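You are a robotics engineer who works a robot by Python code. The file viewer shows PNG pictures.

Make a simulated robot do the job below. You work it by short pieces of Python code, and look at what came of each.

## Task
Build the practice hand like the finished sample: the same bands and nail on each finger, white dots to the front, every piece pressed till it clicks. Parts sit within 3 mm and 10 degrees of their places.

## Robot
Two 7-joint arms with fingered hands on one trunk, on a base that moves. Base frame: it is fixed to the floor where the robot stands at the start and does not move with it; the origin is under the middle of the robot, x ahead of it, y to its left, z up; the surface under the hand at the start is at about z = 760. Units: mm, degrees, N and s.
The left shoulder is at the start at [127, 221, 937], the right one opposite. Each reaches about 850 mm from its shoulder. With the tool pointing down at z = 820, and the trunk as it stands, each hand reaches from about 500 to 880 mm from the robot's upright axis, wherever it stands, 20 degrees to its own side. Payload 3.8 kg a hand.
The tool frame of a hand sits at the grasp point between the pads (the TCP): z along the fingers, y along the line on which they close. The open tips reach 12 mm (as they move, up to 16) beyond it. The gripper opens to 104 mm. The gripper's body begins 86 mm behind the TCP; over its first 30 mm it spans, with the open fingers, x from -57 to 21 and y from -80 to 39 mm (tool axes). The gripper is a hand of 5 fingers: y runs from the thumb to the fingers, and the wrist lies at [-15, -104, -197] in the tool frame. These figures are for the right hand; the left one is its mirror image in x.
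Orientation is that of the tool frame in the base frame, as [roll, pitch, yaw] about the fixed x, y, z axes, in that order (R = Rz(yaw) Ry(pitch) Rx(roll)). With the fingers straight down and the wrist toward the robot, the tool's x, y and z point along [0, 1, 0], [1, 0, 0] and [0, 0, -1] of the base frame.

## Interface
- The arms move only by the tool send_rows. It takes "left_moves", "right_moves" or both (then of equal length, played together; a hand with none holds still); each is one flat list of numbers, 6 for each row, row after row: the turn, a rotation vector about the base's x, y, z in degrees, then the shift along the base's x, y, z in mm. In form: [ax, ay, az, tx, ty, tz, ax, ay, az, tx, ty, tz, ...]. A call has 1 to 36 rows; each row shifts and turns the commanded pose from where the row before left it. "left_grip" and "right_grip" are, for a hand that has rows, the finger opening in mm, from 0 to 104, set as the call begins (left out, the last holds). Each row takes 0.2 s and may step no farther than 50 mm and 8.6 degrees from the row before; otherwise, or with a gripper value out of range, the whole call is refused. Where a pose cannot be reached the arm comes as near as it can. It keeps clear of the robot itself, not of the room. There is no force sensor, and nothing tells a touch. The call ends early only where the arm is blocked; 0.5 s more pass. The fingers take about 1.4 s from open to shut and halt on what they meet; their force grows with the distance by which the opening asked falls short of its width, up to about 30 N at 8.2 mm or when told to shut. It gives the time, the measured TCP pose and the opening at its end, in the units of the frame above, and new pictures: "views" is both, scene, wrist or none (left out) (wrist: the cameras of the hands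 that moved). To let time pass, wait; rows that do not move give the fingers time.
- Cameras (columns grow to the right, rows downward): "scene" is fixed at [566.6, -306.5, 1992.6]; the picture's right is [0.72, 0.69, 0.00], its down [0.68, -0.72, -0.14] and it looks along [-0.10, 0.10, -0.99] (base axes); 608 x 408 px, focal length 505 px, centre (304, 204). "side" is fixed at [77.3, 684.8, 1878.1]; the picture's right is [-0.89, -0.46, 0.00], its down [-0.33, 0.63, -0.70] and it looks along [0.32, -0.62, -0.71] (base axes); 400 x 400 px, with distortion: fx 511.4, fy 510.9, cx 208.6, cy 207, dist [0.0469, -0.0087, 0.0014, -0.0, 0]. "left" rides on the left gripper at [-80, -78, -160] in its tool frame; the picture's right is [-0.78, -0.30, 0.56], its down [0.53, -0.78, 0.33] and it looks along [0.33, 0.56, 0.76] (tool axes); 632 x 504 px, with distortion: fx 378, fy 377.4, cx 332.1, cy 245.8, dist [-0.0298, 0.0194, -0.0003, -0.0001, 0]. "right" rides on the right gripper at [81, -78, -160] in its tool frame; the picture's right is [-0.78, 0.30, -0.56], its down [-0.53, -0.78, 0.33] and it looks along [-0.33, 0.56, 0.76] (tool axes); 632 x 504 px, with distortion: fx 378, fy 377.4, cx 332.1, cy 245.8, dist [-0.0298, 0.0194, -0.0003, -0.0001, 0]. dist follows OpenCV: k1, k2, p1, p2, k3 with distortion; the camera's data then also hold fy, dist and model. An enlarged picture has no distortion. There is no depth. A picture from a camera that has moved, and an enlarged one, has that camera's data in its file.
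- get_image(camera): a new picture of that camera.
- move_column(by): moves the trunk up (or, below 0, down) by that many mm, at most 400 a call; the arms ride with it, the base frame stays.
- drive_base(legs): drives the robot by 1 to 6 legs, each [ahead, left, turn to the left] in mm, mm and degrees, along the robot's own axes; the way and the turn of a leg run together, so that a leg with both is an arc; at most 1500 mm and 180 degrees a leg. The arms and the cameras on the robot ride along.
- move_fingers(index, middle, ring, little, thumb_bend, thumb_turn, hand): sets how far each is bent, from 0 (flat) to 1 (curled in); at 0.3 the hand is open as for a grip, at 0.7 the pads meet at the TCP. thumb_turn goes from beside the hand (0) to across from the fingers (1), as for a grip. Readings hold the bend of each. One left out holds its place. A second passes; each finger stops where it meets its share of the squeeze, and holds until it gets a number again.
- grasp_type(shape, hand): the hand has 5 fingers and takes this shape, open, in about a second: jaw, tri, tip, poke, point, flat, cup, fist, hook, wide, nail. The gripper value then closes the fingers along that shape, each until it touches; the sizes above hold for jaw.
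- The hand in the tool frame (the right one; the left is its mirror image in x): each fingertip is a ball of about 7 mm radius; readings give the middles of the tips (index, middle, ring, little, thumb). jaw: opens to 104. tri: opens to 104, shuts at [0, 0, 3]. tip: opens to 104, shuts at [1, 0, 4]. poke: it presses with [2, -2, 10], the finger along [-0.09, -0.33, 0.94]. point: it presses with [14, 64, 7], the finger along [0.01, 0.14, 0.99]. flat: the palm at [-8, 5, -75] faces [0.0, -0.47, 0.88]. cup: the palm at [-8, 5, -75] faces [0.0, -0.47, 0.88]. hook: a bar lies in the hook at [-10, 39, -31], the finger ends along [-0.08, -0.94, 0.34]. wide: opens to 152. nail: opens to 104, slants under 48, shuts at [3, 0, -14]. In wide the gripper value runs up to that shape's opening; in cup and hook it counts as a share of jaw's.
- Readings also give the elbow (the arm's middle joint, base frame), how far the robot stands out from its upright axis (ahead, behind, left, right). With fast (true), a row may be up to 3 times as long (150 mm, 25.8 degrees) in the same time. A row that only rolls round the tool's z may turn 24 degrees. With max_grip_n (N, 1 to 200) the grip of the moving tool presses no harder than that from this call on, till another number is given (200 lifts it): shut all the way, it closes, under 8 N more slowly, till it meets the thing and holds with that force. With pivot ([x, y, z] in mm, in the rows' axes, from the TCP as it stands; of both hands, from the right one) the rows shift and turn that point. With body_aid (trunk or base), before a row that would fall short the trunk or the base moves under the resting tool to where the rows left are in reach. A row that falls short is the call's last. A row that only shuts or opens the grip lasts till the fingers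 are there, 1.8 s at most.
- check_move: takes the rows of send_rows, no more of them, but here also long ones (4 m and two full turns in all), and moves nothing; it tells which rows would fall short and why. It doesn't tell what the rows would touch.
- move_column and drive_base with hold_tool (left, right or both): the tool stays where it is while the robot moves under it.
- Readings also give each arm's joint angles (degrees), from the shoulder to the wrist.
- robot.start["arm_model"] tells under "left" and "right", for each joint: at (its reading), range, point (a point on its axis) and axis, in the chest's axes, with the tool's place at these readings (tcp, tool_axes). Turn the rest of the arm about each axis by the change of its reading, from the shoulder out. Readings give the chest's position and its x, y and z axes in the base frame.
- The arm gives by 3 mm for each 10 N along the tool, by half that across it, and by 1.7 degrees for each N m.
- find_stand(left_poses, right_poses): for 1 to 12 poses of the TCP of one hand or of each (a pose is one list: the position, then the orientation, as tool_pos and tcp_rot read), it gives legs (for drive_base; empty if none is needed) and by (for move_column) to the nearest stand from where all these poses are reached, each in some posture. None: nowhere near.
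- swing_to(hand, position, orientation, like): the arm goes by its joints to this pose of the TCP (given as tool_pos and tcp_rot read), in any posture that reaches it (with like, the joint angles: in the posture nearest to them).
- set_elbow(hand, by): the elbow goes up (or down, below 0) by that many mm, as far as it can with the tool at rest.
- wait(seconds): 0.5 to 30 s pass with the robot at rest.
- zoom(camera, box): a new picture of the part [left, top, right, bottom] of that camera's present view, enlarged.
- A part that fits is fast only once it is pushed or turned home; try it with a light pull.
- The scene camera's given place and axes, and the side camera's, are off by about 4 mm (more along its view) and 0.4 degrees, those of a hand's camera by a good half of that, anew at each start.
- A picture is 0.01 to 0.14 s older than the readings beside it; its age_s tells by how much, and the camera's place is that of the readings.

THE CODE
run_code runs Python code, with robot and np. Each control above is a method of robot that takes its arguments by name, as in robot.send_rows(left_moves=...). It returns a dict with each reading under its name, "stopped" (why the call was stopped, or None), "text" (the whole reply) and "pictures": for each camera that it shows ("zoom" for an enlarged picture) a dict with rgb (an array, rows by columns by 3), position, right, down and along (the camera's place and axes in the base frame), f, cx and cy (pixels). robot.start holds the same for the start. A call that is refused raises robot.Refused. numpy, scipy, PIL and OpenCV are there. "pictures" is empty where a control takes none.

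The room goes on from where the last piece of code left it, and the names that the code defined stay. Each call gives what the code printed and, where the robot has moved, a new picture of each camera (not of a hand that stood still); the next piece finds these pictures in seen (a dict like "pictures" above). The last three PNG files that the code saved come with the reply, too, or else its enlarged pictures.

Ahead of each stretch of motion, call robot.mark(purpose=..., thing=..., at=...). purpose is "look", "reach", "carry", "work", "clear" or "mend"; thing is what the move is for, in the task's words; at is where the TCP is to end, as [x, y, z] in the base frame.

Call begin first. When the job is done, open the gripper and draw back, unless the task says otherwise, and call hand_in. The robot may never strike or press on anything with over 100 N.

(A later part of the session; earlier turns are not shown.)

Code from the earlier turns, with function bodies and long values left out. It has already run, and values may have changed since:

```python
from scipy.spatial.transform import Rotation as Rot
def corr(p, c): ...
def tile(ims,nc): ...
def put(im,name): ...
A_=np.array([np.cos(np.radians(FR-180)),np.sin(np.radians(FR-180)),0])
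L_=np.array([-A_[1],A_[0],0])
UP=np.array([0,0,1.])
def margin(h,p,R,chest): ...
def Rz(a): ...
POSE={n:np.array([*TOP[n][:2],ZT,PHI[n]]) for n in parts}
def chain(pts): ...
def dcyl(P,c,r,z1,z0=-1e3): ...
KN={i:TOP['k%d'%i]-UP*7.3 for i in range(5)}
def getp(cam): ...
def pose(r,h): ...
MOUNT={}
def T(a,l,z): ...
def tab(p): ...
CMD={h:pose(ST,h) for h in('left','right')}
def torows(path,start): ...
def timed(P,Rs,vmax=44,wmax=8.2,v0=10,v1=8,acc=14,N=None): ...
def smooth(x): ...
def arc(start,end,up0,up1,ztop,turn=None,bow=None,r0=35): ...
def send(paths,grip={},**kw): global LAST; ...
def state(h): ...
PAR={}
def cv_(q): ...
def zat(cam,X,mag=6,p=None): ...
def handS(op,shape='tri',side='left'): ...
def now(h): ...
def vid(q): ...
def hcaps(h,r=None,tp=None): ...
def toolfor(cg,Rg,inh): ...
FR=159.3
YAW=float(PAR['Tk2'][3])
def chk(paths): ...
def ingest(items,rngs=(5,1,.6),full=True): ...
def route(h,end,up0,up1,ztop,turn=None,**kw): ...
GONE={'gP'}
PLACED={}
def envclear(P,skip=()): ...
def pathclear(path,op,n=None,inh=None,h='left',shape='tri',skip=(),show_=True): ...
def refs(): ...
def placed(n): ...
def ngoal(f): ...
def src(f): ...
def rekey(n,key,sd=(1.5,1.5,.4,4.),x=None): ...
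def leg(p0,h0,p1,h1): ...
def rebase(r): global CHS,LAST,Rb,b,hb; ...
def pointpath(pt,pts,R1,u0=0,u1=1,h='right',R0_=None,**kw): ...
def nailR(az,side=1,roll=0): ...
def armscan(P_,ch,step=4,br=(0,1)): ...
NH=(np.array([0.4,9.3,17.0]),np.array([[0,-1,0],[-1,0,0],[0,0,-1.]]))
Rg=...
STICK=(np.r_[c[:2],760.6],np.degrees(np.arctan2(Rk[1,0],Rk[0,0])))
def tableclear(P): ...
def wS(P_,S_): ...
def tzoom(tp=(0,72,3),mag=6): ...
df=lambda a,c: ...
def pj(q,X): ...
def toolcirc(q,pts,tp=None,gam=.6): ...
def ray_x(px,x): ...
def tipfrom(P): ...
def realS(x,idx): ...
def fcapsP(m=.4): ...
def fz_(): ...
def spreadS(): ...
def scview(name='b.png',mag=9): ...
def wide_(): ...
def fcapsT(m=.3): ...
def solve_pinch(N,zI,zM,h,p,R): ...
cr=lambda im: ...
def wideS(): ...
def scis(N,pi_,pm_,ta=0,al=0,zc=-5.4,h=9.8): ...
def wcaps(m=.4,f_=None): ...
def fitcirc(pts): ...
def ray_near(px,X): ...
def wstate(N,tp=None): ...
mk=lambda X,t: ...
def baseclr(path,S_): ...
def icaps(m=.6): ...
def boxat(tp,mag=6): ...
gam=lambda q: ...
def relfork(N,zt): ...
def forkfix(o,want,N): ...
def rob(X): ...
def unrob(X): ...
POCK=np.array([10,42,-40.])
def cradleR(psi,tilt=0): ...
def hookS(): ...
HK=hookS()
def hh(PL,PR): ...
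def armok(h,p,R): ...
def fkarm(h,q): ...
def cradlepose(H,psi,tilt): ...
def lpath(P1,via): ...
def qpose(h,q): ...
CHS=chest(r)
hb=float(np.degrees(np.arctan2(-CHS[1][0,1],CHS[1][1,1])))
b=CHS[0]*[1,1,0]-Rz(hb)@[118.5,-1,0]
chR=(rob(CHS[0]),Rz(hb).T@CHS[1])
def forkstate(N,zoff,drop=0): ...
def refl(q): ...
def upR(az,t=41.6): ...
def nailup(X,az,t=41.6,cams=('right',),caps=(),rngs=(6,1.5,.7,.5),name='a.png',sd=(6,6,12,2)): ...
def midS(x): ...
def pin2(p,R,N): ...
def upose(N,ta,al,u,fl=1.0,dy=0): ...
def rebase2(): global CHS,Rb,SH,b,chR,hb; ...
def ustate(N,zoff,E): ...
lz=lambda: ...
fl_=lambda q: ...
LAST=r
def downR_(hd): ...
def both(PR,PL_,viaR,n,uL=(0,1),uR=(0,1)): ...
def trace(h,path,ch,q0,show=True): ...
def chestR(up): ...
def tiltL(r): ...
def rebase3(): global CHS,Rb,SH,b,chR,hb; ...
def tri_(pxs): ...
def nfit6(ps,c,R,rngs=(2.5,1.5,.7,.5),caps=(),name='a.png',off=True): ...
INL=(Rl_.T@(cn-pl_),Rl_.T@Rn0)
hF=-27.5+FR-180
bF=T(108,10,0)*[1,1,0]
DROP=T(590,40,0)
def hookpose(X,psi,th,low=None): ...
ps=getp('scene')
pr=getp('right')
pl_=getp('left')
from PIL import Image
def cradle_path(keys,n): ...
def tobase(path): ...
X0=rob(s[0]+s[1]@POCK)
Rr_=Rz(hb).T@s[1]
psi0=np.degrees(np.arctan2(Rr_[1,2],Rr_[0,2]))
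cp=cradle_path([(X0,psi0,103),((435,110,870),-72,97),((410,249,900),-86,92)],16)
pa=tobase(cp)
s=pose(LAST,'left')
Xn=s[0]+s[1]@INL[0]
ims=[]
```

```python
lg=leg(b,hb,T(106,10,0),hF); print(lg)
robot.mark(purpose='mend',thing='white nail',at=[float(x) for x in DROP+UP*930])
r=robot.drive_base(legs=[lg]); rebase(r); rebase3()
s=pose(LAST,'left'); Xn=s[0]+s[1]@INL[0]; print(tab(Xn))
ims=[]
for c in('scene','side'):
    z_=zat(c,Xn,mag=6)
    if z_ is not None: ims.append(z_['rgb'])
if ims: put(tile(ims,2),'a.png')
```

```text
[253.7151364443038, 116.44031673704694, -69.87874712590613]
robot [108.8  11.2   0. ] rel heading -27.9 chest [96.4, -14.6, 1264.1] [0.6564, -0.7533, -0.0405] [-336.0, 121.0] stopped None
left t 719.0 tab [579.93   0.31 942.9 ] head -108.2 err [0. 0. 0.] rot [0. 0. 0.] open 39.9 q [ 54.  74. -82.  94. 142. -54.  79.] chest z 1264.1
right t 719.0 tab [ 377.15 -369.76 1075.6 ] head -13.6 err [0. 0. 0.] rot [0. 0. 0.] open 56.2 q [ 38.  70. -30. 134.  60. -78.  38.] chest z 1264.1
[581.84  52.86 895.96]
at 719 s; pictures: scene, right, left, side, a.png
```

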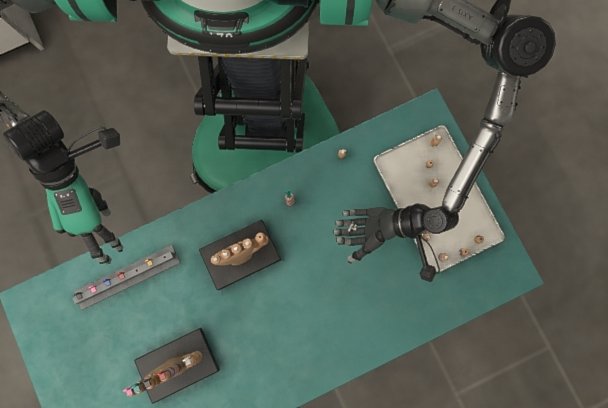

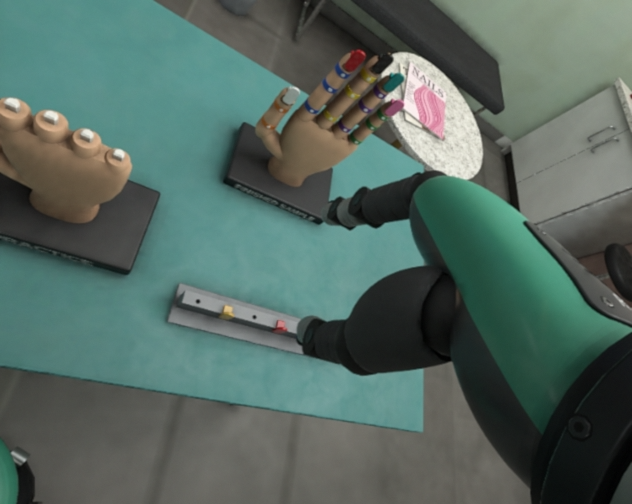

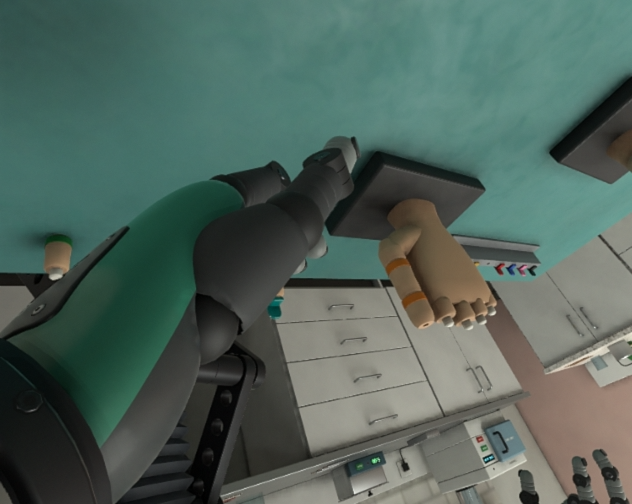

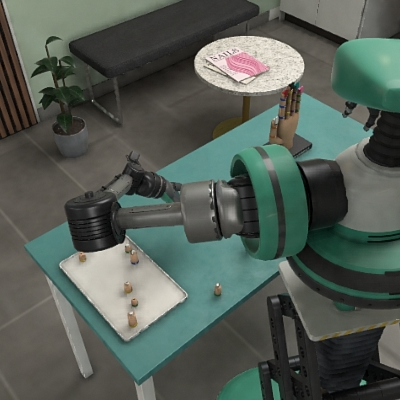

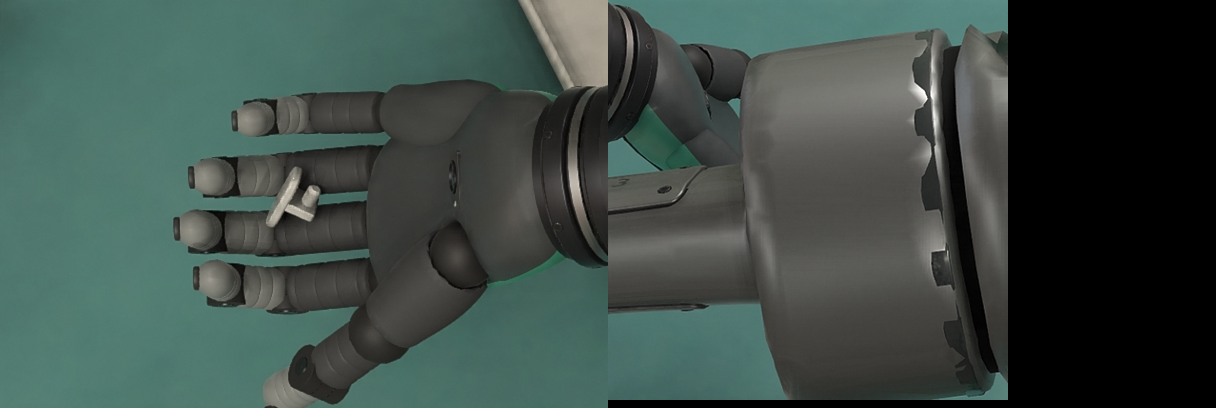

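```python
s=CMD['left']; X0=rob(s[0]+s[1]@POCK); Rr_=Rz(hb).T@s[1]
psi0=np.degrees(np.arctan2(Rr_[1,2],Rr_[0,2])); th0=90+np.degrees(np.arcsin(Rr_[2,2])); print(X0,psi0,th0)
Xd=rob(T(600,45,0)); print(Xd)
def zlow(psi,th,lo): p,R=hookpose((0,0,0),psi,th,lo); return (p+R@POCK)[2]
keys=[(X0,psi0,th0)]+[((Xd[0],Xd[1],zlow(ps_,th_,lo)),ps_,th_) for ps_,th_,lo in[(-105,70,800),(-130,45,772),(-150,22,768),(-165,0,767)]]
print(keys)
cp=cradle_path(keys,28)
for o,(p,R) in zip(trace('left',cp,chR,LAST['left_joint angles']),cp): print(o,((HK[:,:3]@R.T+p)[:,2]-HK[:,3]).min().round(1))
pa=tobase(cp); print(chk(dict(left=pa)))
print(np.linalg.norm(np.array(torows(pa,CMD['left'])).reshape(-1,2,3),axis=2).round(1).T)
print(min((tableclear(np.c_[HK[:,:3]@R.T+p,HK[:,3]]) for p,R in pa)))
print(HK.round(0))
```

```text
8.0]) 796.4
([58.0, 59.0, -84.0, 86.0, 102.0, -64.0, 86.0], [174.0, 455.0, 1165.0]) 791.3
([57.0, 58.0, -84.0, 87.0, 96.0, -65.0, 87.0], [177.0, 452.0, 1161.0]) 785.2
([57.0, 57.0, -83.0, 89.0, 89.0, -66.0, 87.0], [179.0, 449.0, 1157.0]) 779.6
([56.0, 56.0, -83.0, 91.0, 83.0, -67.0, 87.0], [179.0, 447.0, 1154.0]) 775.2
([55.0, 56.0, -82.0, 93.0, 76.0, -68.0, 88.0], [178.0, 447.0, 1151.0]) 772.4
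([53.0, 56.0, -82.0, 96.0, 70.0, -69.0, 88.0], [175.0, 447.0, 1148.0]) 770.9
([52.0, 56.0, -81.0, 99.0, 63.0, -69.0, 89.0], [172.0, 447.0, 1145.0]) 769.7
([50.0, 57.0, -81.0, 101.0, 57.0, -69.0, 89.0], [167.0, 448.0, 1142.0]) 768.8
([48.0, 57.0, -81.0, 104.0, 50.0, -69.0, 89.0], [162.0, 450.0, 1139.0]) 768.3
([47.0, 58.0, -81.0, 106.0, 44.0, -68.0, 89.0], [157.0, 452.0, 1136.0]) 768.0
([45.0, 58.0, -80.0, 108.0, 38.0, -68.0, 90.0], [151.0, 454.0, 1133.0]) 768.0
([43.0, 59.0, -80.0, 109.0, 32.0, -67.0, 90.0], [145.0, 455.0, 1131.0]) 767.3
([41.0, 59.0, -80.0, 110.0, 26.0, -66.0, 91.0], [139.0, 457.0, 1129.0]) 766.8
([39.0, 60.0, -80.0, 111.0, 21.0, -65.0, 91.0], [133.0, 459.0, 1127.0]) 766.6
([37.0, 60.0, -80.0, 112.0, 16.0, -64.0, 92.0], [128.0, 460.0, 1126.0]) 766.5
([36.0, 61.0, -80.0, 112.0, 12.0, -63.0, 93.0], [124.0, 461.0, 1124.0]) 766.5
([34.0, 61.0, -79.0, 113.0, 8.0, -62.0, 94.0], [120.0, 462.0, 1123.0]) 766.7
([33.0, 61.0, -79.0, 113.0, 5.0, -61.0, 94.0], [117.0, 463.0, 1123.0]) 766.8
([33.0, 61.0, -79.0, 113.0, 3.0, -60.0, 95.0], [115.0, 463.0, 1122.0]) 767.0
True
[[ 1.6  2.2  2.7  3.3  3.7  4.2  4.6  5.   5.4  5.7  6.   6.2  6.3  6.2  6.   5.9  5.8  5.6  5.3  4.9  4.6  4.2  3.8  3.4  3.   2.5  2.   1.4]
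 [ 6.1  8.2 10.  11.5 12.5 12.9 12.7 11.7 10.7 10.8 10.7 10.2  9.3  8.   6.9  6.6  6.2  5.8  5.3  4.8  4.3  3.8  3.3  2.9  2.4  2.   1.5  1.1]]
(np.float64(5.48848477654501), 'slab')
[[ -10.   25.  -77.   10.]
 [ -10.   28.  -75.   10.]
 [ -10.   31.  -72.   10.]
 [ -10.   34.  -70.   10.]
 [ -10.   36.  -67.   10.]
 [ -10.   39.  -65.   10.]
 [ -10.   42.  -63.   10.]
 [ -10.   45.  -60.   10.]
 [ -10.   48.  -58.   10.]
 [ -10.   51.  -55.   10.]
 [ -10.   54.  -53.   10.]
 [ -10.   56.  -50.   10.]
 [ -10.   59.  -48.   10.]
 [ -10.   62.  -46.   10.]
 [ -10.   60.  -42.    9.]
 [ -10.   59.  -39.    9.]
 [ -10.   57.  -35.    9.]
 [ -10.   56.  -32.    9.]
 [ -10.   54.  -29.    9.]
 [ -10.   52.  -25.    9.]
 [ -10.   51.  -22.    8.]
 [ -10.   47.  -20.    8.]
 [ -10.   44.  -19.    8.]
 [ -10.   40.  -17.    8.]
 [ -10.   36.  -15.    7.]
 [  10.   25.  -77.   10.]
 [  10.   28.  -74.   10.]
 [  10.   31.  -72.   10.]
 [  10.   34.  -69.   10.]
 [  10.   37.  -67.   10.]
 [  10.   40.  -64.   10.]
 [  10.   43.  -62.   10.]
 [  10.   46.  -59.   10.]
 [  10.   49.  -57.   10.]
 [  10.   52.  -54.   10.]
 [  10.   55.  -52.   10.]
 [  10.   58.  -49.   10.]
 [  10.   61.  -47.   10.]
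 [  10.   64.  -44.   10.]
 [  10.   62.  -40.    9.]
 [  10.   61.  -37.    9.]
 [  10.   59.  -33.    9.]
 [  10.   57.  -30.    9.]
 [  10.   55.  -26.    9.]
 [  10.   54.  -23.    9.]
 [  10.   52.  -19.    8.]
 [  10.   49.  -18.    8.]
 [  10.   46.  -16.    8.]
 [  10.   43.  -15.    8.]
 [  10.   40.  -13.    7.]
 [  10.   37.  -12.    7.]
 [  29.   25.  -77.   10.]
 [  29.   28.  -75.   10.]
 [  29.   31.  -72.   10.]
 [  29.   34.  -70.   10.]
 [  29.   36.  -67.   10.]
 [  29.   39.  -65.   10.]
 [  29.   42.  -63.   10.]
 [  29.   45.  -60.   10.]
 [  29.   48.  -58.   10.]
 [  29.   51.  -55.   10.]
 [  29.   54.  -53.   10.]
 [  29.   56.  -50.   10.]
 [  29.   59.  -48.   10.]
 [  29.   62.  -46.   10.]
 [  29.   60.  -42.    9.]
 [  29.   59.  -39.    9.]
 [  29.   57.  -35.    9.]
 [  29.   56.  -32.    9.]
 [  29.   54.  -29.    9.]
 [  29.   52.  -25.    9.]
 [  29.   51.  -22.    8.]
 [  29.   47.  -20.    8.]
 [  29.   44.  -19.    8.]
 [  29.   40.  -17.    8.]
 [  29.   36.  -15.    7.]
 [  46.   25.  -77.   10.]
 [  46.   28.  -74.   10.]
 [  46.   31.  -72.   10.]
 [  46.   34.  -69.   10.]
 [  46.   37.  -67.   10.]
 [  46.   40.  -64.   10.]
 [  46.   43.  -62.   10.]
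 [  46.   46.  -59.   10.]
 [  46.   49.  -57.   10.]
 [  46.   52.  -54.   10.]
 [  46.   55.  -52.   10.]
 [  46.   58.  -49.   10.]
 [  46.   56.  -45.    9.]
 [  46.   55.  -42.    9.]
 [  46.   53.  -38.    9.]
 [  46.   51.  -35.    9.]
 [  46.   50.  -31.    9.]
 [  46.   48.  -28.    8.]
 [  46.   45.  -26.    8.]
 [  46.   42.  -25.    8.]
 [  46.   38.  -23.    8.]
 [  46.   35.  -22.    7.]
 [  -3.  -27.  -78.   19.]
 [  -5.  -24.  -77.   18.]
 [  -8.  -21.  -76.   18.]
 [ -10.  -18.  -74.   17.]
 [ -13.  -15.  -73.   17.]
 [ -15.  -12.  -72.   16.]
 [ -18.  -10.  -71.   16.]
 [ -20.   -7.  -70.   15.]
 [ -23.   -4.  -69.   15.]
 [ -25.   -1.  -67.   14.]
 [ -28.    2.  -66.   14.]
 [ -30.    5.  -65.   13.]
 [ -32.    8.  -63.   13.]
 [ -33.   10.  -61.   12.]
 [ -35.   13.  -59.   12.]
 [ -36.   16.  -57.   11.]
 [ -38.   18.  -55.   11.]
 [ -39.   21.  -53.   11.]
 [ -41.   24.  -50.   10.]
 [ -42.   27.  -48.   10.]
 [ -44.   29.  -46.   10.]
 [ -45.   32.  -44.    9.]
 [ -47.   35.  -42.    9.]
 [ -48.   37.  -40.    8.]
 [ -50.   40.  -38.    8.]
 [  -8.   24.  -80.   15.]
 [  -8.   21.  -82.   15.]
 [  -8.   17.  -84.   15.]
 [  -8.   14.  -86.   15.]
 [  -8.   11.  -88.   15.]
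 [  -8.    7.  -90.   16.]
 [  -8.    4.  -92.   16.]
 [  -8.    0.  -94.   16.]
 [  -8.   -3.  -96.   16.]
 [  -8.   -6.  -98.   16.]
 [  -8.  -10. -100.   16.]
 [  -8.  -13. -102.   16.]
 [  -8.  -16. -104.   16.]
 [  -8.  -20. -106.   16.]
 [  -8.  -23. -108.   16.]
 [  -8.  -27. -110.   17.]
 [  -8.  -30. -112.   17.]
 [  -8.  -33. -114.   17.]
 [  -8.  -37. -116.   17.]
 [  -8.  -40. -118.   17.]
 [  10.   24.  -80.   15.]
 [  10.   21.  -82.   15.]
 [  10.   17.  -84.   15.]
 [  10.   14.  -86.   15.]
 [  10.   11.  -88.   15.]
 [  10.    7.  -90.   16.]
 [  10.    4.  -92.   16.]
 [  10.    0.  -94.   16.]
 [  10.   -3.  -96.   16.]
 [  10.   -6.  -98.   16.]
 [  10.  -10. -100.   16.]
 [  10.  -13. -102.   16.]
 [  10.  -16. -104.   16.]
 [  10.  -20. -106.   16.]
 [  10.  -23. -108.   16.]
 [  10.  -27. -110.   17.]
 [  10.  -30. -112.   17.]
 [  10.  -33. -114.   17.]
 [  10.  -37. -116.   17.]
 [  10.  -40. -118.   17.]
 [  28.   24.  -80.   15.]
 [  28.   21.  -82.   15.]
 [  28.   17.  -84.   15.]
 [  28.   14.  -86.   15.]
 [  28.   11.  -88.   15.]
 [  28.    7.  -90.   16.]
 [  28.    4.  -92.   16.]
 [  28.    0.  -94.   16.]
 [  28.   -3.  -96.   16.]
 [  28.   -6.  -98.   16.]
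 [  28.  -10. -100.   16.]
 [  28.  -13. -102.   16.]
 [  28.  -16. -104.   16.]
 [  28.  -20. -106.   16.]
 [  28.  -23. -108.   16.]
 [  28.  -27. -110.   17.]
 [  28.  -30. -112.   17.]
 [  28.  -33. -114.   17.]
 [  28.  -37. -116.   17.]
 [  28.  -40. -118.   17.]
 [  44.   24.  -80.   15.]
 [  44.   21.  -82.   15.]
 [  44.   17.  -84.   15.]
 [  44.   14.  -86.   15.]
 [  44.   11.  -88.   15.]
 [  44.    7.  -90.   16.]
 [  44.    4.  -92.   16.]
 [  44.    0.  -94.   16.]
 [  44.   -3.  -96.   16.]
 [  44.   -6.  -98.   16.]
 [  44.  -10. -100.   16.]
 [  44.  -13. -102.   16.]
 [  44.  -16. -104.   16.]
 [  44.  -20. -106.   16.]
 [  44.  -23. -108.   16.]
 [  44.  -27. -110.   17.]
 [  44.  -30. -112.   17.]
 [  44.  -33. -114.   17.]
 [  44.  -37. -116.   17.]
 [  44.  -40. -118.   17.]
 [  15.  -45. -125.   38.]
 [  15.  -47. -128.   38.]
 [  15.  -50. -131.   38.]
 [  15.  -52. -134.   38.]
 [  15.  -55. -137.   39.]
 [  15.  -57. -140.   39.]
 [  15.  -60. -143.   39.]
 [  15.  -62. -146.   39.]
 [  15.  -65. -149.   39.]
 [  15.  -67. -152.   40.]
 [  15.  -70. -155.   40.]
 [  15.  -72. -158.   40.]
 [  15.  -74. -161.   40.]
 [  15.  -77. -164.   40.]
 [  15.  -79. -167.   40.]
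 [  15.  -82. -170.   40.]
 [  15.  -84. -173.   41.]
 [  15.  -87. -176.   41.]
 [  15.  -89. -179.   41.]
 [  15.  -92. -182.   41.]
 [  15.  -94. -185.   41.]
 [  15.  -97. -188.   42.]
 [  15.  -99. -191.   42.]
 [  15. -102. -194.   42.]
 [  15. -104. -197.   42.]
 [ -81.  -78. -160.   25.]]
at 719 s; pictures: scene, side
```

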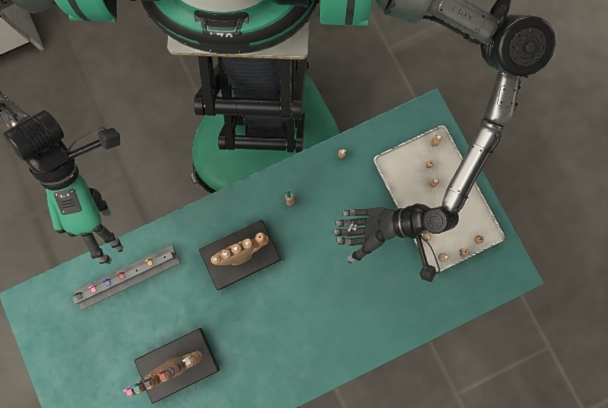

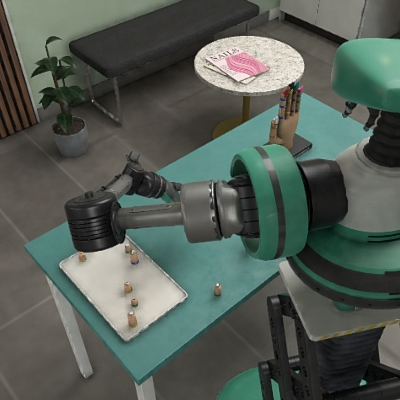

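```python
pa=[(p+UP*1.5,R) for p,R in pa]
robot.mark(purpose='mend',thing='white nail',at=[float(x) for x in pa[-1][0]])
r=send(dict(left=pa))
s=pose(LAST,'left'); Xn=s[0]+s[1]@np.array([20,35,-20]); print(tab(Xn))
ims=[]
for c,m in(('scene',5),('side',5),('left',3),('right',6)):
    z_=zat(c,Xn,mag=m)
    if z_ is not None: ims.append(z_['rgb'])
if ims: put(tile(ims,2),'a.png')
```

```text
left t 725.1 tab [554.74  45.74 764.6 ] head -13.3 err [-2.08  0.86  0.9 ] rot [-0.13  0.34 -0.07] open 39.9 q [  62.   60. -113.  113.    6.  -59.  110.] chest z 1264.4
[593.52  57.2  784.35]
at 725 s; pictures: scene, left, side, a.png
```

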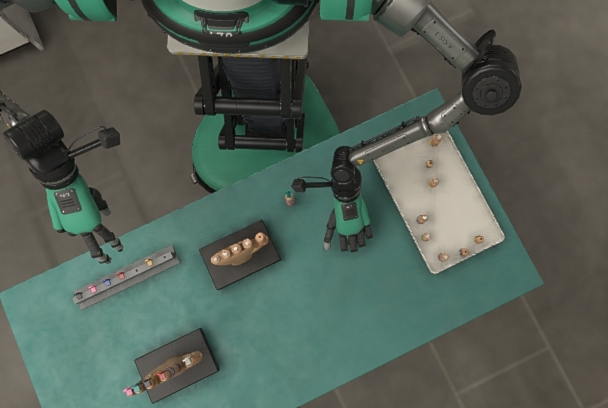

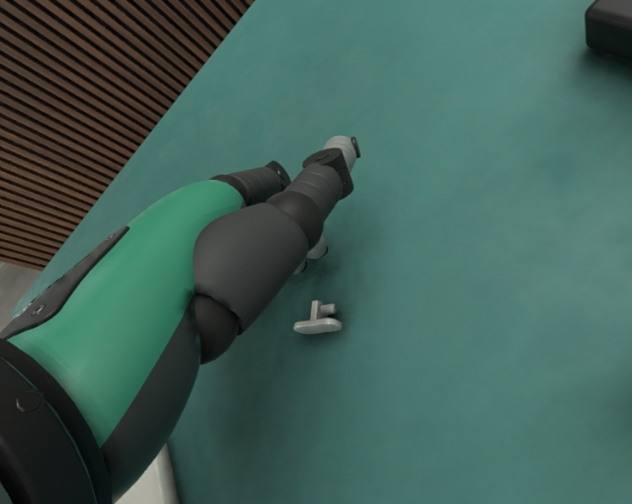

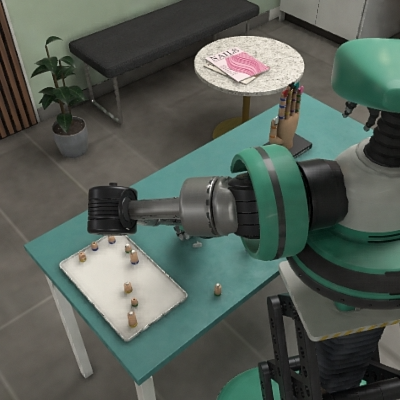

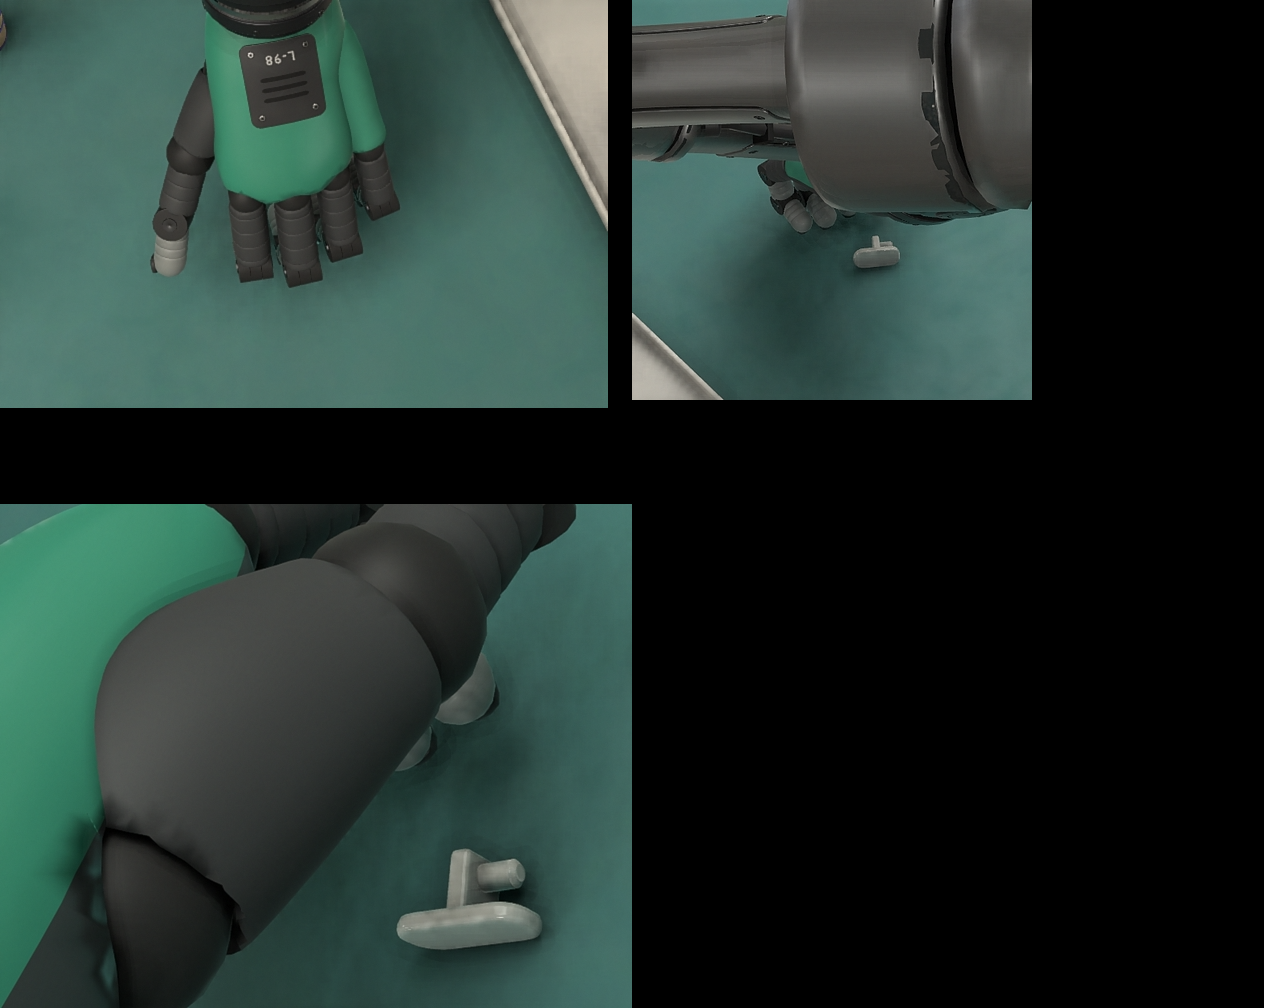

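```python
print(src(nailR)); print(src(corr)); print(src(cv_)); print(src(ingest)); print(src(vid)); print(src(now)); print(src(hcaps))
PLv=getp('left'); pc=corr(PLv,PAR['left'])
def hit(p,uv,z):
    d=p['along']+p['right']*(uv[0]-p['cx'])/p['f']+p['down']*(uv[1]-p['cy'])/p['f']; return p['position']+d*(z-p['position'][2])/d[2]
for nm,uv,z in[('top end',(294,328),767),('low end',(341,324),767),('peg',(334,308),766),('block',(315,302),771)]: print(nm,tab(hit(pc,uv,z)))
```

```text
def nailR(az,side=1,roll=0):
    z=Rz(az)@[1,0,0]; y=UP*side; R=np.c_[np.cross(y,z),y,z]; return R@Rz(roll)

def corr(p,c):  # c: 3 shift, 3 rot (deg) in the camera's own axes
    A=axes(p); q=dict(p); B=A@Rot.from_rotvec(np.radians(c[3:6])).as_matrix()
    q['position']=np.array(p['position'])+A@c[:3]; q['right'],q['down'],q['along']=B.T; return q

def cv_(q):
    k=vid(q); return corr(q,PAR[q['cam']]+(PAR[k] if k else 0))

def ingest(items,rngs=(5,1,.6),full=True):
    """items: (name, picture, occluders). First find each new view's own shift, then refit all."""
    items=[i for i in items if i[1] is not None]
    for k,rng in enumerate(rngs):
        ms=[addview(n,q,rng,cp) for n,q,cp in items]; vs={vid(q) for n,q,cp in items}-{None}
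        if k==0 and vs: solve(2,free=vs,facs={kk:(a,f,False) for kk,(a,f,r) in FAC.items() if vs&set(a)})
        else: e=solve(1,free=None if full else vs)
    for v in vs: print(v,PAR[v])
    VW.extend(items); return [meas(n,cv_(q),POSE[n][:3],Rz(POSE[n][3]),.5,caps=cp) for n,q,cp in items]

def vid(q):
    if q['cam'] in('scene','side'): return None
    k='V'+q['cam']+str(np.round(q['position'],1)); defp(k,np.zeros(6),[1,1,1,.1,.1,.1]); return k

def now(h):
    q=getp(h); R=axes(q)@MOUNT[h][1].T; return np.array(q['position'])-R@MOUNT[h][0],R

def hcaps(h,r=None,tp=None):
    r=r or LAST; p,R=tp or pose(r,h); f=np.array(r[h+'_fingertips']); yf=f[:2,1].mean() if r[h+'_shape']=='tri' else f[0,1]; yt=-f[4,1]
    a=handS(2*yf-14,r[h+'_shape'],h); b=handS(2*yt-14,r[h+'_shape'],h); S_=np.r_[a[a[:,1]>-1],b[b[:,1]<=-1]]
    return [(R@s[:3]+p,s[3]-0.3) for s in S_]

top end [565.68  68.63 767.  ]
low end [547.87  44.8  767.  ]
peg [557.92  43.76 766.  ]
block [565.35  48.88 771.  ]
at 725 s; pictures: none, as the robot has not moved
```

```python
e1=hit(pc,(294,328),767); e2=hit(pc,(341,324),767); az=np.degrees(np.arctan2(*(e1-e2)[[1,0]])); pg_=hit(pc,(325,308),766)
for side in(1,-1):
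    R=nailR(az,side,0); print(side,tab(R[:,0]),(e1-pg_)@R[:,0])
side=1 if (e1-pg_)@nailR(az,1,0)[:,0]>0 else -1
R=nailR(az,side,side*6); c=e1-R@[8.3,0,16.2]; c[2]=766.4
qs=[zat('left',c,mag=6),zat('side',c,mag=10)]; ps=[corr(q,PAR[q['cam']]) for q in qs]
cN,RN=nfit6(ps,c,R,rngs=(4,1.5,.7,.5)); print(tab(cN),'x',tab(RN[:,0]),'y',tab(RN[:,1]),'z',tab(RN[:,2]))
```

```text
1 [-0.8  0.6  0. ] 9.21047114572548
-1 [ 0.8 -0.6  0. ] -9.21047114572548
offsets [-0.7 -0.7  0. ]
[562.4   50.12 764.75] x [-0.82  0.55  0.13] y [ 0.11 -0.08  0.99] z [0.56 0.83 0.01]
at 725 s; pictures: a.png
```

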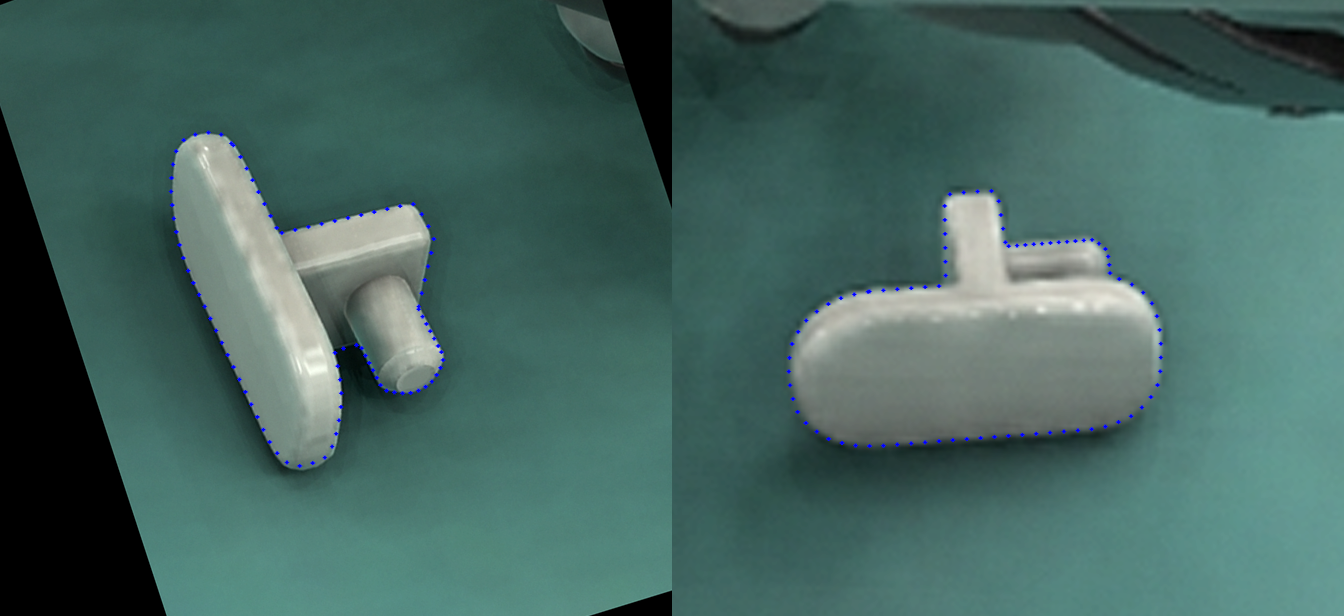

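```python
def bodyS(op,side='right',shape='tip'):
    sg=-1 if side=='right' else 1; m=MOUNT[side]; al=m[1][:,2]
    ex=chain([(15*sg,-45,-125,36),(15*sg,-104,-197,40)])+chain([(*m[0],20),(*(m[0]-al*20),20)])+chain([(*(m[0]-al*20),8),(0,-100,-190,8)])
    return np.r_[handS(op,shape,side),np.array(ex)]
def NHz(e,zp=11.8,yp=0.8,tp=(0.4,0.6,3.6)):
    R=Rot.from_rotvec(NH[1][:,0]*np.radians(e)).as_matrix()@NH[1]; return np.array(tp)-R@[8.3,yp,zp],R
def obst(P):
    d=dict(table=(P[:,2]-P[:,3]-760.6)[(np.linalg.norm(P[:,:3]-P[0,:3],axis=1)>14)&(np.linalg.norm(P[:,:3]-P[np.argmin(np.abs(P[:,3]-7.4)),:3],axis=1)>14)].min())
    d['stick']=dcyl(P,STICK[0],10.3,STICK[0][2]+110).min(); k,v=envclear(P)[::-1]; d[k]=v
    a=P[:,:3]@A_; l=P[:,:3]@L_; d['plate']=(np.linalg.norm(np.c_[np.maximum(np.abs(a-520)-55,0),np.maximum(np.abs(l+190)-85,0),np.maximum(P[:,2]-785,0)],axis=1)-P[:,3]).min()
    d['gP']=dcyl(P,POSE['SgP'][:3],10.3,810).min()
    return {k:round(float(v)) for k,v in d.items()}
SR=bodyS(8)
print(MOUNT['right'][0],POSE['SgP'])
Rg=Rz(YAW)
for e in(20,25,30,35,40):
    P_=toolfor(ngoal('o'),Rg,NHz(e)); W_=wS(P_,bodyS(3)); far=np.linalg.norm(W_[:,:3]-P_[0],axis=1)>0
    ds=[round(float(min(dcyl(W_,KN[i],11.3,KN[i][2]).min(),dcyl(W_,KN[i],4.5,KN[i][2]+8).min())),1) for i in range(1,5)]
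    print('insert e',e,'clear knuckles',ds,'margin',margin('right',*P_,CHS).max().round())
for e in(90,100,110):
    P_=toolfor(cN,RN,NHz(e)); print('pick1',e,obst(wS(P_,SR)),margin('right',*P_,CHS).max().round())
for spot in[(562,50),(560,10),(600,0),(520,40)]:
  for phi in(130,145,160,175,190):
    R=nailR(phi+FR-180,1,7); c=T(*spot,766.3); P_=toolfor(c,R,NHz(32)); P1=toolfor(c,R,NHz(100))
    print(spot,phi,obst(wS(P_,SR)),margin('right',*P_,CHS).max().round(),margin('right',*P1,CHS).max().round())
```

```text
Traceback (most recent call last):
  File "code544", line 14, in <module>
    print(MOUNT['right'][0],POSE['SgP'])
                            ~~~~^^^^^^^
KeyError: 'SgP'
at 725 s; pictures: none, as the robot has not moved
```

```python
print(list(POSE.keys()),GONE,PLACED,tab(POSE['gP'][:3]),POSE['gP'][3])
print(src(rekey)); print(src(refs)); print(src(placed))
def obst(P):
    d=dict(table=(P[:,2]-P[:,3]-760.6)[P[:,3]>8.9].min())
    d['stick']=dcyl(P,STICK[0],10.3,STICK[0][2]+110).min(); v,k=envclear(P); d[k]=v
    a=P[:,:3]@A_; l=P[:,:3]@L_; d['plate']=(np.linalg.norm(np.c_[np.maximum(np.abs(a-520)-55,0),np.maximum(np.abs(l+190)-85,0),np.maximum(P[:,2]-785,0)],axis=1)-P[:,3]).min()
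    d['gP']=dcyl(P,T(399.1,123,0),10.3,810).min()
    return {k:round(float(v)) for k,v in d.items()}
Rg=Rz(YAW)
for e in(20,25,30,35,40):
    P_=toolfor(ngoal('o'),Rg,NHz(e)); W_=wS(P_,bodyS(3))
    ds=[round(float(min(dcyl(W_,KN[i],11.3,KN[i][2]).min(),dcyl(W_,KN[i],4.5,KN[i][2]+8).min())),1) for i in range(1,5)]
    print('insert e',e,'clear knuckles',ds,'margin',margin('right',*P_,CHS).max().round())
for e in(90,100,110):
    P_=toolfor(cN,RN,NHz(e)); print('pick1',e,obst(wS(P_,SR)),margin('right',*P_,CHS).max().round())
for spot in[(562,50),(560,10),(600,0),(520,40)]:
  for phi in(130,145,160,175,190):
    R=nailR(phi+FR-180,1,7); c=T(*spot,766.3); P_=toolfor(c,R,NHz(32)); P1=toolfor(c,R,NHz(100))
    print(spot,phi,obst(wS(P_,SR)),margin('right',*P_,CHS).max().round(),margin('right',*P1,CHS).max().round())
```

```text
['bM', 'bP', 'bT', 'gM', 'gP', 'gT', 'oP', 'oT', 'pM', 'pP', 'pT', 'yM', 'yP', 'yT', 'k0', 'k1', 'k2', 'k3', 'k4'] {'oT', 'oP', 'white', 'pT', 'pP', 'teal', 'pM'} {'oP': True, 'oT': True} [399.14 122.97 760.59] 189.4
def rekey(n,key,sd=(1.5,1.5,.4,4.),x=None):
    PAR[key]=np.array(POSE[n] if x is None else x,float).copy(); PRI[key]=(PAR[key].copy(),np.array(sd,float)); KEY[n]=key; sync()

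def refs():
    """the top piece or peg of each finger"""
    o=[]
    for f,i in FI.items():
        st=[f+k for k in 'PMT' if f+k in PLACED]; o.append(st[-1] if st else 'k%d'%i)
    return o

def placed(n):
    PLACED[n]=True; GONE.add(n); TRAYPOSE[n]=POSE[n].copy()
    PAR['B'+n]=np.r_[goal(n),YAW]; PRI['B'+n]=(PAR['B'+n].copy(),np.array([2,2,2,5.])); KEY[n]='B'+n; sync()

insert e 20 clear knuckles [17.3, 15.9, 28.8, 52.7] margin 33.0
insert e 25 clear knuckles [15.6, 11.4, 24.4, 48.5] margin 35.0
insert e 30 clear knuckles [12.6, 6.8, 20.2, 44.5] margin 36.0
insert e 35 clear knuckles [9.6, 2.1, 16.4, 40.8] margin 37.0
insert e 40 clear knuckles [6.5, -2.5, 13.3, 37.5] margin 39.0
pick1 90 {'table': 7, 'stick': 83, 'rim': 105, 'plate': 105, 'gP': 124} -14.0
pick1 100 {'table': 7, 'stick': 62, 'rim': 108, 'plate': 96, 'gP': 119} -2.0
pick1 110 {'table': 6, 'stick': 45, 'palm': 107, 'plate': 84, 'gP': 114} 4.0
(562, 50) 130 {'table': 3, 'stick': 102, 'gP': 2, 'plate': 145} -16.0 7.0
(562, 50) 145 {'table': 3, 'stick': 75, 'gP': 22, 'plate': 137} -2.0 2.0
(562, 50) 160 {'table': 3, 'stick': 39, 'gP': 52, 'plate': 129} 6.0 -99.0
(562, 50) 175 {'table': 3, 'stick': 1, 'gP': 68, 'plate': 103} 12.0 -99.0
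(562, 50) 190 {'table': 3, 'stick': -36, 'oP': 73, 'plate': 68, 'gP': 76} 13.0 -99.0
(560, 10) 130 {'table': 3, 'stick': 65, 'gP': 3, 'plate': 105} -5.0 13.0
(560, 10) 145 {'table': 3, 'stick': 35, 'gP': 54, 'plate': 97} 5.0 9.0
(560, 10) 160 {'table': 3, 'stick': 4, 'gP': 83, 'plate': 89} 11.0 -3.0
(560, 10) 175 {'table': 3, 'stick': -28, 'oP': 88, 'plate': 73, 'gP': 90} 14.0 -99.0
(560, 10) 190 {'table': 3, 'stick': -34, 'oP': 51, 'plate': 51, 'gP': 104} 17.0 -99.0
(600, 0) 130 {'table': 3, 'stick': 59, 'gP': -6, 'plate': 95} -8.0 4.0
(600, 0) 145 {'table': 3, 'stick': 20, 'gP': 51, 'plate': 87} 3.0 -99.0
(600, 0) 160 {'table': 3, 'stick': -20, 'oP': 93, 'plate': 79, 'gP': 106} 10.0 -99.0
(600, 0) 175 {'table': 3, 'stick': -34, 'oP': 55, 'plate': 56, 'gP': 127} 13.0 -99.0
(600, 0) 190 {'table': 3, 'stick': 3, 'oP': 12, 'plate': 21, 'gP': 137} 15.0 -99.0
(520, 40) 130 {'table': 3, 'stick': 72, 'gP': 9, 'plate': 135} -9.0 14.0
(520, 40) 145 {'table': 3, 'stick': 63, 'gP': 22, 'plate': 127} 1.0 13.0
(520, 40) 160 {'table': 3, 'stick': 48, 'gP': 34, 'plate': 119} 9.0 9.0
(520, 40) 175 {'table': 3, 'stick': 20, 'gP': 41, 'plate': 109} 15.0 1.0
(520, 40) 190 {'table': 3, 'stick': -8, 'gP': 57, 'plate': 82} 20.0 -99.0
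at 725 s; pictures: none, as the robot has not moved
```

```python
SLf=bodyS(8,'left')
def NHl(e,zp=11.8,yp=0.8): return NHz(e,zp,yp,(-0.4,0.6,3.6))
for e in(70,80,90,100):
    P_=toolfor(cN,RN,NHl(e)); print('left pick1',e,obst(wS(P_,SLf)),margin('left',*P_,CHS).max().round())
for spot in[(540,50),(520,45),(560,50)]:
  for phi in(155,165,175):
    R=nailR(phi+FR-180,1,7); c=T(*spot,766.3)
    print(spot,phi,[(e,margin('left',*toolfor(c,R,NHl(e)),CHS).max().round()) for e in(70,90,110)],obst(wS(toolfor(c,R,NHl(90)),SLf)),obst(wS(toolfor(c,R,NHz(32)),SR)),[margin('right',*toolfor(c,R,NHz(32)),(CHS[0]+UP*dz,CHS[1])).max().round() for dz in(0,-50,-100)])
R=nailR(165+FR-180,1,7); c=T(530,45,766.3); armscan(toolfor(c,R,NHz(32)),CHS,step=2)
armscan(toolfor(cN,RN,NHz(110)),CHS,step=2)
armscan(toolfor(c,R,NHz(110)),CHS,step=2)
armscan(toolfor(ngoal('o'),Rg,NHz(30)),CHS,step=4)
```

```text
(9.0), np.float64(15.0), np.float64(18.0)]
(540, 50) 175 [(70, np.float64(25.0)), (90, np.float64(29.0)), (110, np.float64(27.0))] {'table': 9, 'stick': 43, 'oT': 74, 'plate': 120, 'gP': 76} {'table': 3, 'stick': 15, 'gP': 49, 'plate': 110} [np.float64(12.0), np.float64(17.0), np.float64(21.0)]
(520, 45) 155 [(70, np.float64(23.0)), (90, np.float64(28.0)), (110, np.float64(27.0))] {'table': 9, 'stick': 32, 'gP': 67, 'plate': 122} {'table': 3, 'stick': 62, 'gP': 27, 'plate': 126} [np.float64(6.0), np.float64(12.0), np.float64(15.0)]
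(520, 45) 165 [(70, np.float64(24.0)), (90, np.float64(27.0)), (110, np.float64(28.0))] {'table': 9, 'stick': 29, 'gP': 62, 'plate': 118} {'table': 3, 'stick': 43, 'gP': 33, 'plate': 121} [np.float64(10.0), np.float64(15.0), np.float64(19.0)]
(520, 45) 175 [(70, np.float64(24.0)), (90, np.float64(28.0)), (110, np.float64(28.0))] {'table': 9, 'stick': 28, 'gP': 60, 'plate': 115} {'table': 3, 'stick': 24, 'gP': 37, 'plate': 113} [np.float64(14.0), np.float64(18.0), np.float64(21.0)]
(560, 50) 155 [(70, np.float64(24.0)), (90, np.float64(30.0)), (110, np.float64(28.0))] {'table': 9, 'stick': 56, 'rim': 86, 'plate': 127, 'gP': 103} {'table': 3, 'stick': 52, 'gP': 44, 'plate': 131} [np.float64(4.0), np.float64(10.0), np.float64(14.0)]
(560, 50) 165 [(70, np.float64(26.0)), (90, np.float64(30.0)), (110, np.float64(28.0))] {'table': 9, 'stick': 56, 'oT': 80, 'plate': 123, 'gP': 98} {'table': 3, 'stick': 28, 'gP': 59, 'plate': 124} [np.float64(8.0), np.float64(14.0), np.float64(17.0)]
(560, 50) 175 [(70, np.float64(25.0)), (90, np.float64(29.0)), (110, np.float64(28.0))] {'table': 9, 'stick': 58, 'oT': 74, 'plate': 120, 'gP': 94} {'table': 3, 'stick': 3, 'gP': 66, 'plate': 104} [np.float64(12.0), np.float64(17.0), np.float64(20.0)]
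shoulder [  26. -193. 1263.] wrist [337.  -5. 899.] d 514.0
0 0 [ -18.  -24.  -30.   80.   16.  -23. -131.] elbow [  29.  -44. 1009.] lim -1.0 edge 104.0
0 190 [  76.  -23. -149.   80.  -11.  -52.   61.] elbow [ 303. -194. 1166.] lim -2.0 edge 104.0
0 200 [  72.  -18. -143.   80.  -14.  -51.   54.] elbow [ 295. -217. 1148.] lim 4.0 edge 104.0
0 210 [  68.  -13. -137.   80.  -17.  -49.   46.] elbow [ 282. -236. 1127.] lim 10.0 edge 104.0
0 220 [  63.   -8. -131.   80.  -20.  -47.   38.] elbow [ 267. -251. 1106.] lim 15.0 edge 104.0
0 230 [  58.   -4. -124.   80.  -23.  -45.   31.] elbow [ 248. -262. 1084.] lim 19.0 edge 104.0
0 240 [  52.   -0. -117.   80.  -25.  -42.   23.] elbow [ 227. -269. 1063.] lim 23.0 edge 104.0
0 250 [  46.    2. -109.   80.  -26.  -40.   14.] elbow [ 204. -270. 1043.] lim 25.0 edge 104.0
0 260 [  39.    4. -101.   80.  -27.  -37.    5.] elbow [ 180. -266. 1024.] lim 27.0 edge 104.0
0 270 [ 32.   5. -94.  80. -28. -34.  -4.] elbow [ 156. -258. 1008.] lim 28.0 edge 104.0
0 280 [ 26.   5. -86.  80. -27. -31. -14.] elbow [ 132. -245.  994.] lim 28.0 edge 104.0
0 290 [ 19.   4. -78.  80. -26. -29. -25.] elbow [ 109. -227.  983.] lim 27.0 edge 104.0
0 300 [ 12.   2. -70.  80. -23. -26. -37.] elbow [  88. -206.  976.] lim 25.0 edge 104.0
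0 310 [  6.  -1. -63.  80. -19. -24. -50.] elbow [  69. -182.  972.] lim 22.0 edge 104.0
0 320 [  0.  -4. -55.  80. -13. -22. -65.] elbow [  54. -156.  973.] lim 19.0 edge 104.0
0 330 [ -5.  -8. -49.  80.  -6. -21. -81.] elbow [  41. -128.  977.] lim 15.0 edge 104.0
0 340 [-10. -13. -42.  80.   2. -21. -98.] elbow [  33. -100.  984.] lim 10.0 edge 104.0
0 350 [ -14.  -18.  -36.   80.    9.  -22. -115.] elbow [ 29. -72. 995.] lim 5.0 edge 104.0
1 0 [ -18.  -24.  -30.   80. -164.   23.   49.] elbow [  29.  -44. 1009.] lim -1.0 edge 104.0
1 200 [  72.  -18. -143.   80.  166.   51. -126.] elbow [ 295. -217. 1148.] lim -2.0 edge 104.0
1 210 [  68.  -13. -137.   80.  163.   49. -134.] elbow [ 282. -236. 1127.] lim 1.0 edge 104.0
1 220 [  63.   -8. -131.   80.  160.   47. -142.] elbow [ 267. -251. 1106.] lim 4.0 edge 104.0
1 230 [  58.   -4. -124.   80.  157.   45. -149.] elbow [ 248. -262. 1084.] lim 7.0 edge 104.0
1 240 [  52.   -0. -117.   80.  155.   42. -157.] elbow [ 227. -269. 1063.] lim 9.0 edge 104.0
1 250 [  46.    2. -109.   80.  154.   40. -166.] elbow [ 204. -270. 1043.] lim 6.0 edge 104.0
1 260 [  39.    4. -101.   80.  153.   37. -175.] elbow [ 180. -266. 1024.] lim -3.0 edge 104.0
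1 280 [ 26.   5. -86.  80. 153.  31. 166.] elbow [ 132. -245.  994.] lim 6.0 edge 104.0
1 290 [ 19.   4. -78.  80. 154.  29. 155.] elbow [ 109. -227.  983.] lim 10.0 edge 104.0
1 300 [ 12.   2. -70.  80. 157.  26. 143.] elbow [  88. -206.  976.] lim 7.0 edge 104.0
1 310 [  6.  -1. -63.  80. 161.  24. 130.] elbow [  69. -182.  972.] lim 3.0 edge 104.0
1 320 [  0.  -4. -55.  80. 167.  22. 115.] elbow [  54. -156.  973.] lim -3.0 edge 104.0
shoulder [  26. -193. 1263.] wrist [449.  39. 962.] d 568.7
0 210 [  71.  -23. -129.   59.   43.  -49.  132.] elbow [ 297. -183. 1152.] lim -0.0 edge 165.0
0 220 [  67.  -20. -122.   59.   37.  -52.  127.] elbow [ 289. -192. 1134.] lim 3.0 edge 165.0
0 230 [  62.  -18. -115.   59.   31.  -54.  123.] elbow [ 279. -198. 1115.] lim 5.0 edge 165.0
0 240 [  57.  -16. -108.   59.   25.  -57.  118.] elbow [ 267. -201. 1096.] lim 7.0 edge 165.0
0 250 [  51.  -15. -101.   59.   19.  -58.  112.] elbow [ 254. -200. 1079.] lim 8.0 edge 165.0
0 260 [ 46. -14. -94.  59.  13. -60. 107.] elbow [ 240. -195. 1062.] lim 9.0 edge 165.0
0 270 [ 41. -14. -86.  59.   7. -61. 102.] elbow [ 225. -187. 1048.] lim 9.0 edge 165.0
0 280 [ 35. -15. -79.  59.   1. -61.  97.] elbow [ 211. -176. 1035.] lim 8.0 edge 165.0
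0 290 [ 30. -16. -72.  59.  -6. -61.  91.] elbow [ 196. -162. 1026.] lim 7.0 edge 165.0
0 300 [ 25. -18. -65.  59. -12. -60.  86.] elbow [ 183. -146. 1019.] lim 5.0 edge 165.0
0 310 [ 20. -20. -58.  59. -18. -59.  81.] elbow [ 171. -128. 1016.] lim 3.0 edge 165.0
0 320 [ 16. -23. -51.  59. -24. -57.  76.] elbow [ 160. -109. 1015.] lim -0.0 edge 165.0
1 210 [  71.  -23. -129.   59. -137.   49.  -48.] elbow [ 297. -183. 1152.] lim -0.0 edge 165.0
1 220 [  67.  -20. -122.   59. -143.   52.  -53.] elbow [ 289. -192. 1134.] lim 3.0 edge 165.0
1 230 [  62.  -18. -115.   59. -149.   54.  -57.] elbow [ 279. -198. 1115.] lim 5.0 edge 165.0
1 240 [  57.  -16. -108.   59. -155.   57.  -62.] elbow [ 267. -201. 1096.] lim 7.0 edge 165.0
1 250 [  51.  -15. -101.   59. -161.   58.  -68.] elbow [ 254. -200. 1079.] lim 3.0 edge 165.0
1 260 [  46.  -14.  -94.   59. -167.   60.  -73.] elbow [ 240. -195. 1062.] lim -3.0 edge 165.0
1 310 [ 20. -20. -58.  59. 162.  59. -99.] elbow [ 171. -128. 1016.] lim 2.0 edge 165.0
1 320 [  16.  -23.  -51.   59.  156.   57. -104.] elbow [ 160. -109. 1015.] lim -0.0 edge 165.0
out of reach
shoulder [  26. -193. 1263.] wrist [ 400. -255. 1101.] d 412.8
0 0 [  8. -10. -14. 108.  25. -84.  -0.] elbow [ 106. -169.  981.] lim 13.0 edge 262.0
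0 220 [ 111.   22. -141.  108.    1.   -9.  149.] elbow [ 219. -403. 1332.] lim 6.0 edge 304.0
0 240 [  97.   34. -123.  108.   50.  -17.   86.] elbow [ 185. -439. 1268.] lim 24.0 edge 304.0
0 260 [  77.   40. -101.  108.   58.  -30.   63.] elbow [ 152. -449. 1195.] lim 46.0 edge 304.0
0 280 [ 55.  40. -76. 108.  57. -43.  49.] elbow [ 123. -432. 1122.] lim 63.0 edge 304.0
0 300 [ 36.  32. -54. 108.  51. -55.  37.] elbow [ 103. -388. 1057.] lim 55.0 edge 294.0
0 320 [ 23.  20. -37. 108.  44. -67.  26.] elbow [  92. -325. 1009.] lim 43.0 edge 277.0
0 340 [ 14.   6. -25. 108.  35. -76.  13.] elbow [  93. -248.  982.] lim 29.0 edge 265.0
1 240 [  97.   34. -123.  108. -130.   17.  -94.] elbow [ 185. -439. 1268.] lim 24.0 edge 304.0
1 260 [  77.   40. -101.  108. -122.   30. -117.] elbow [ 152. -449. 1195.] lim 42.0 edge 304.0
1 280 [  55.   40.  -76.  108. -123.   43. -131.] elbow [ 123. -432. 1122.] lim 41.0 edge 304.0
1 300 [  36.   32.  -54.  108. -129.   55. -143.] elbow [ 103. -388. 1057.] lim 29.0 edge 294.0
1 320 [  23.   20.  -37.  108. -136.   67. -154.] elbow [  92. -325. 1009.] lim 18.0 edge 277.0
1 340 [  14.    6.  -25.  108. -145.   76. -167.] elbow [  93. -248.  982.] lim 5.0 edge 265.0
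at 725 s; pictures: none, as the robot has not moved
```

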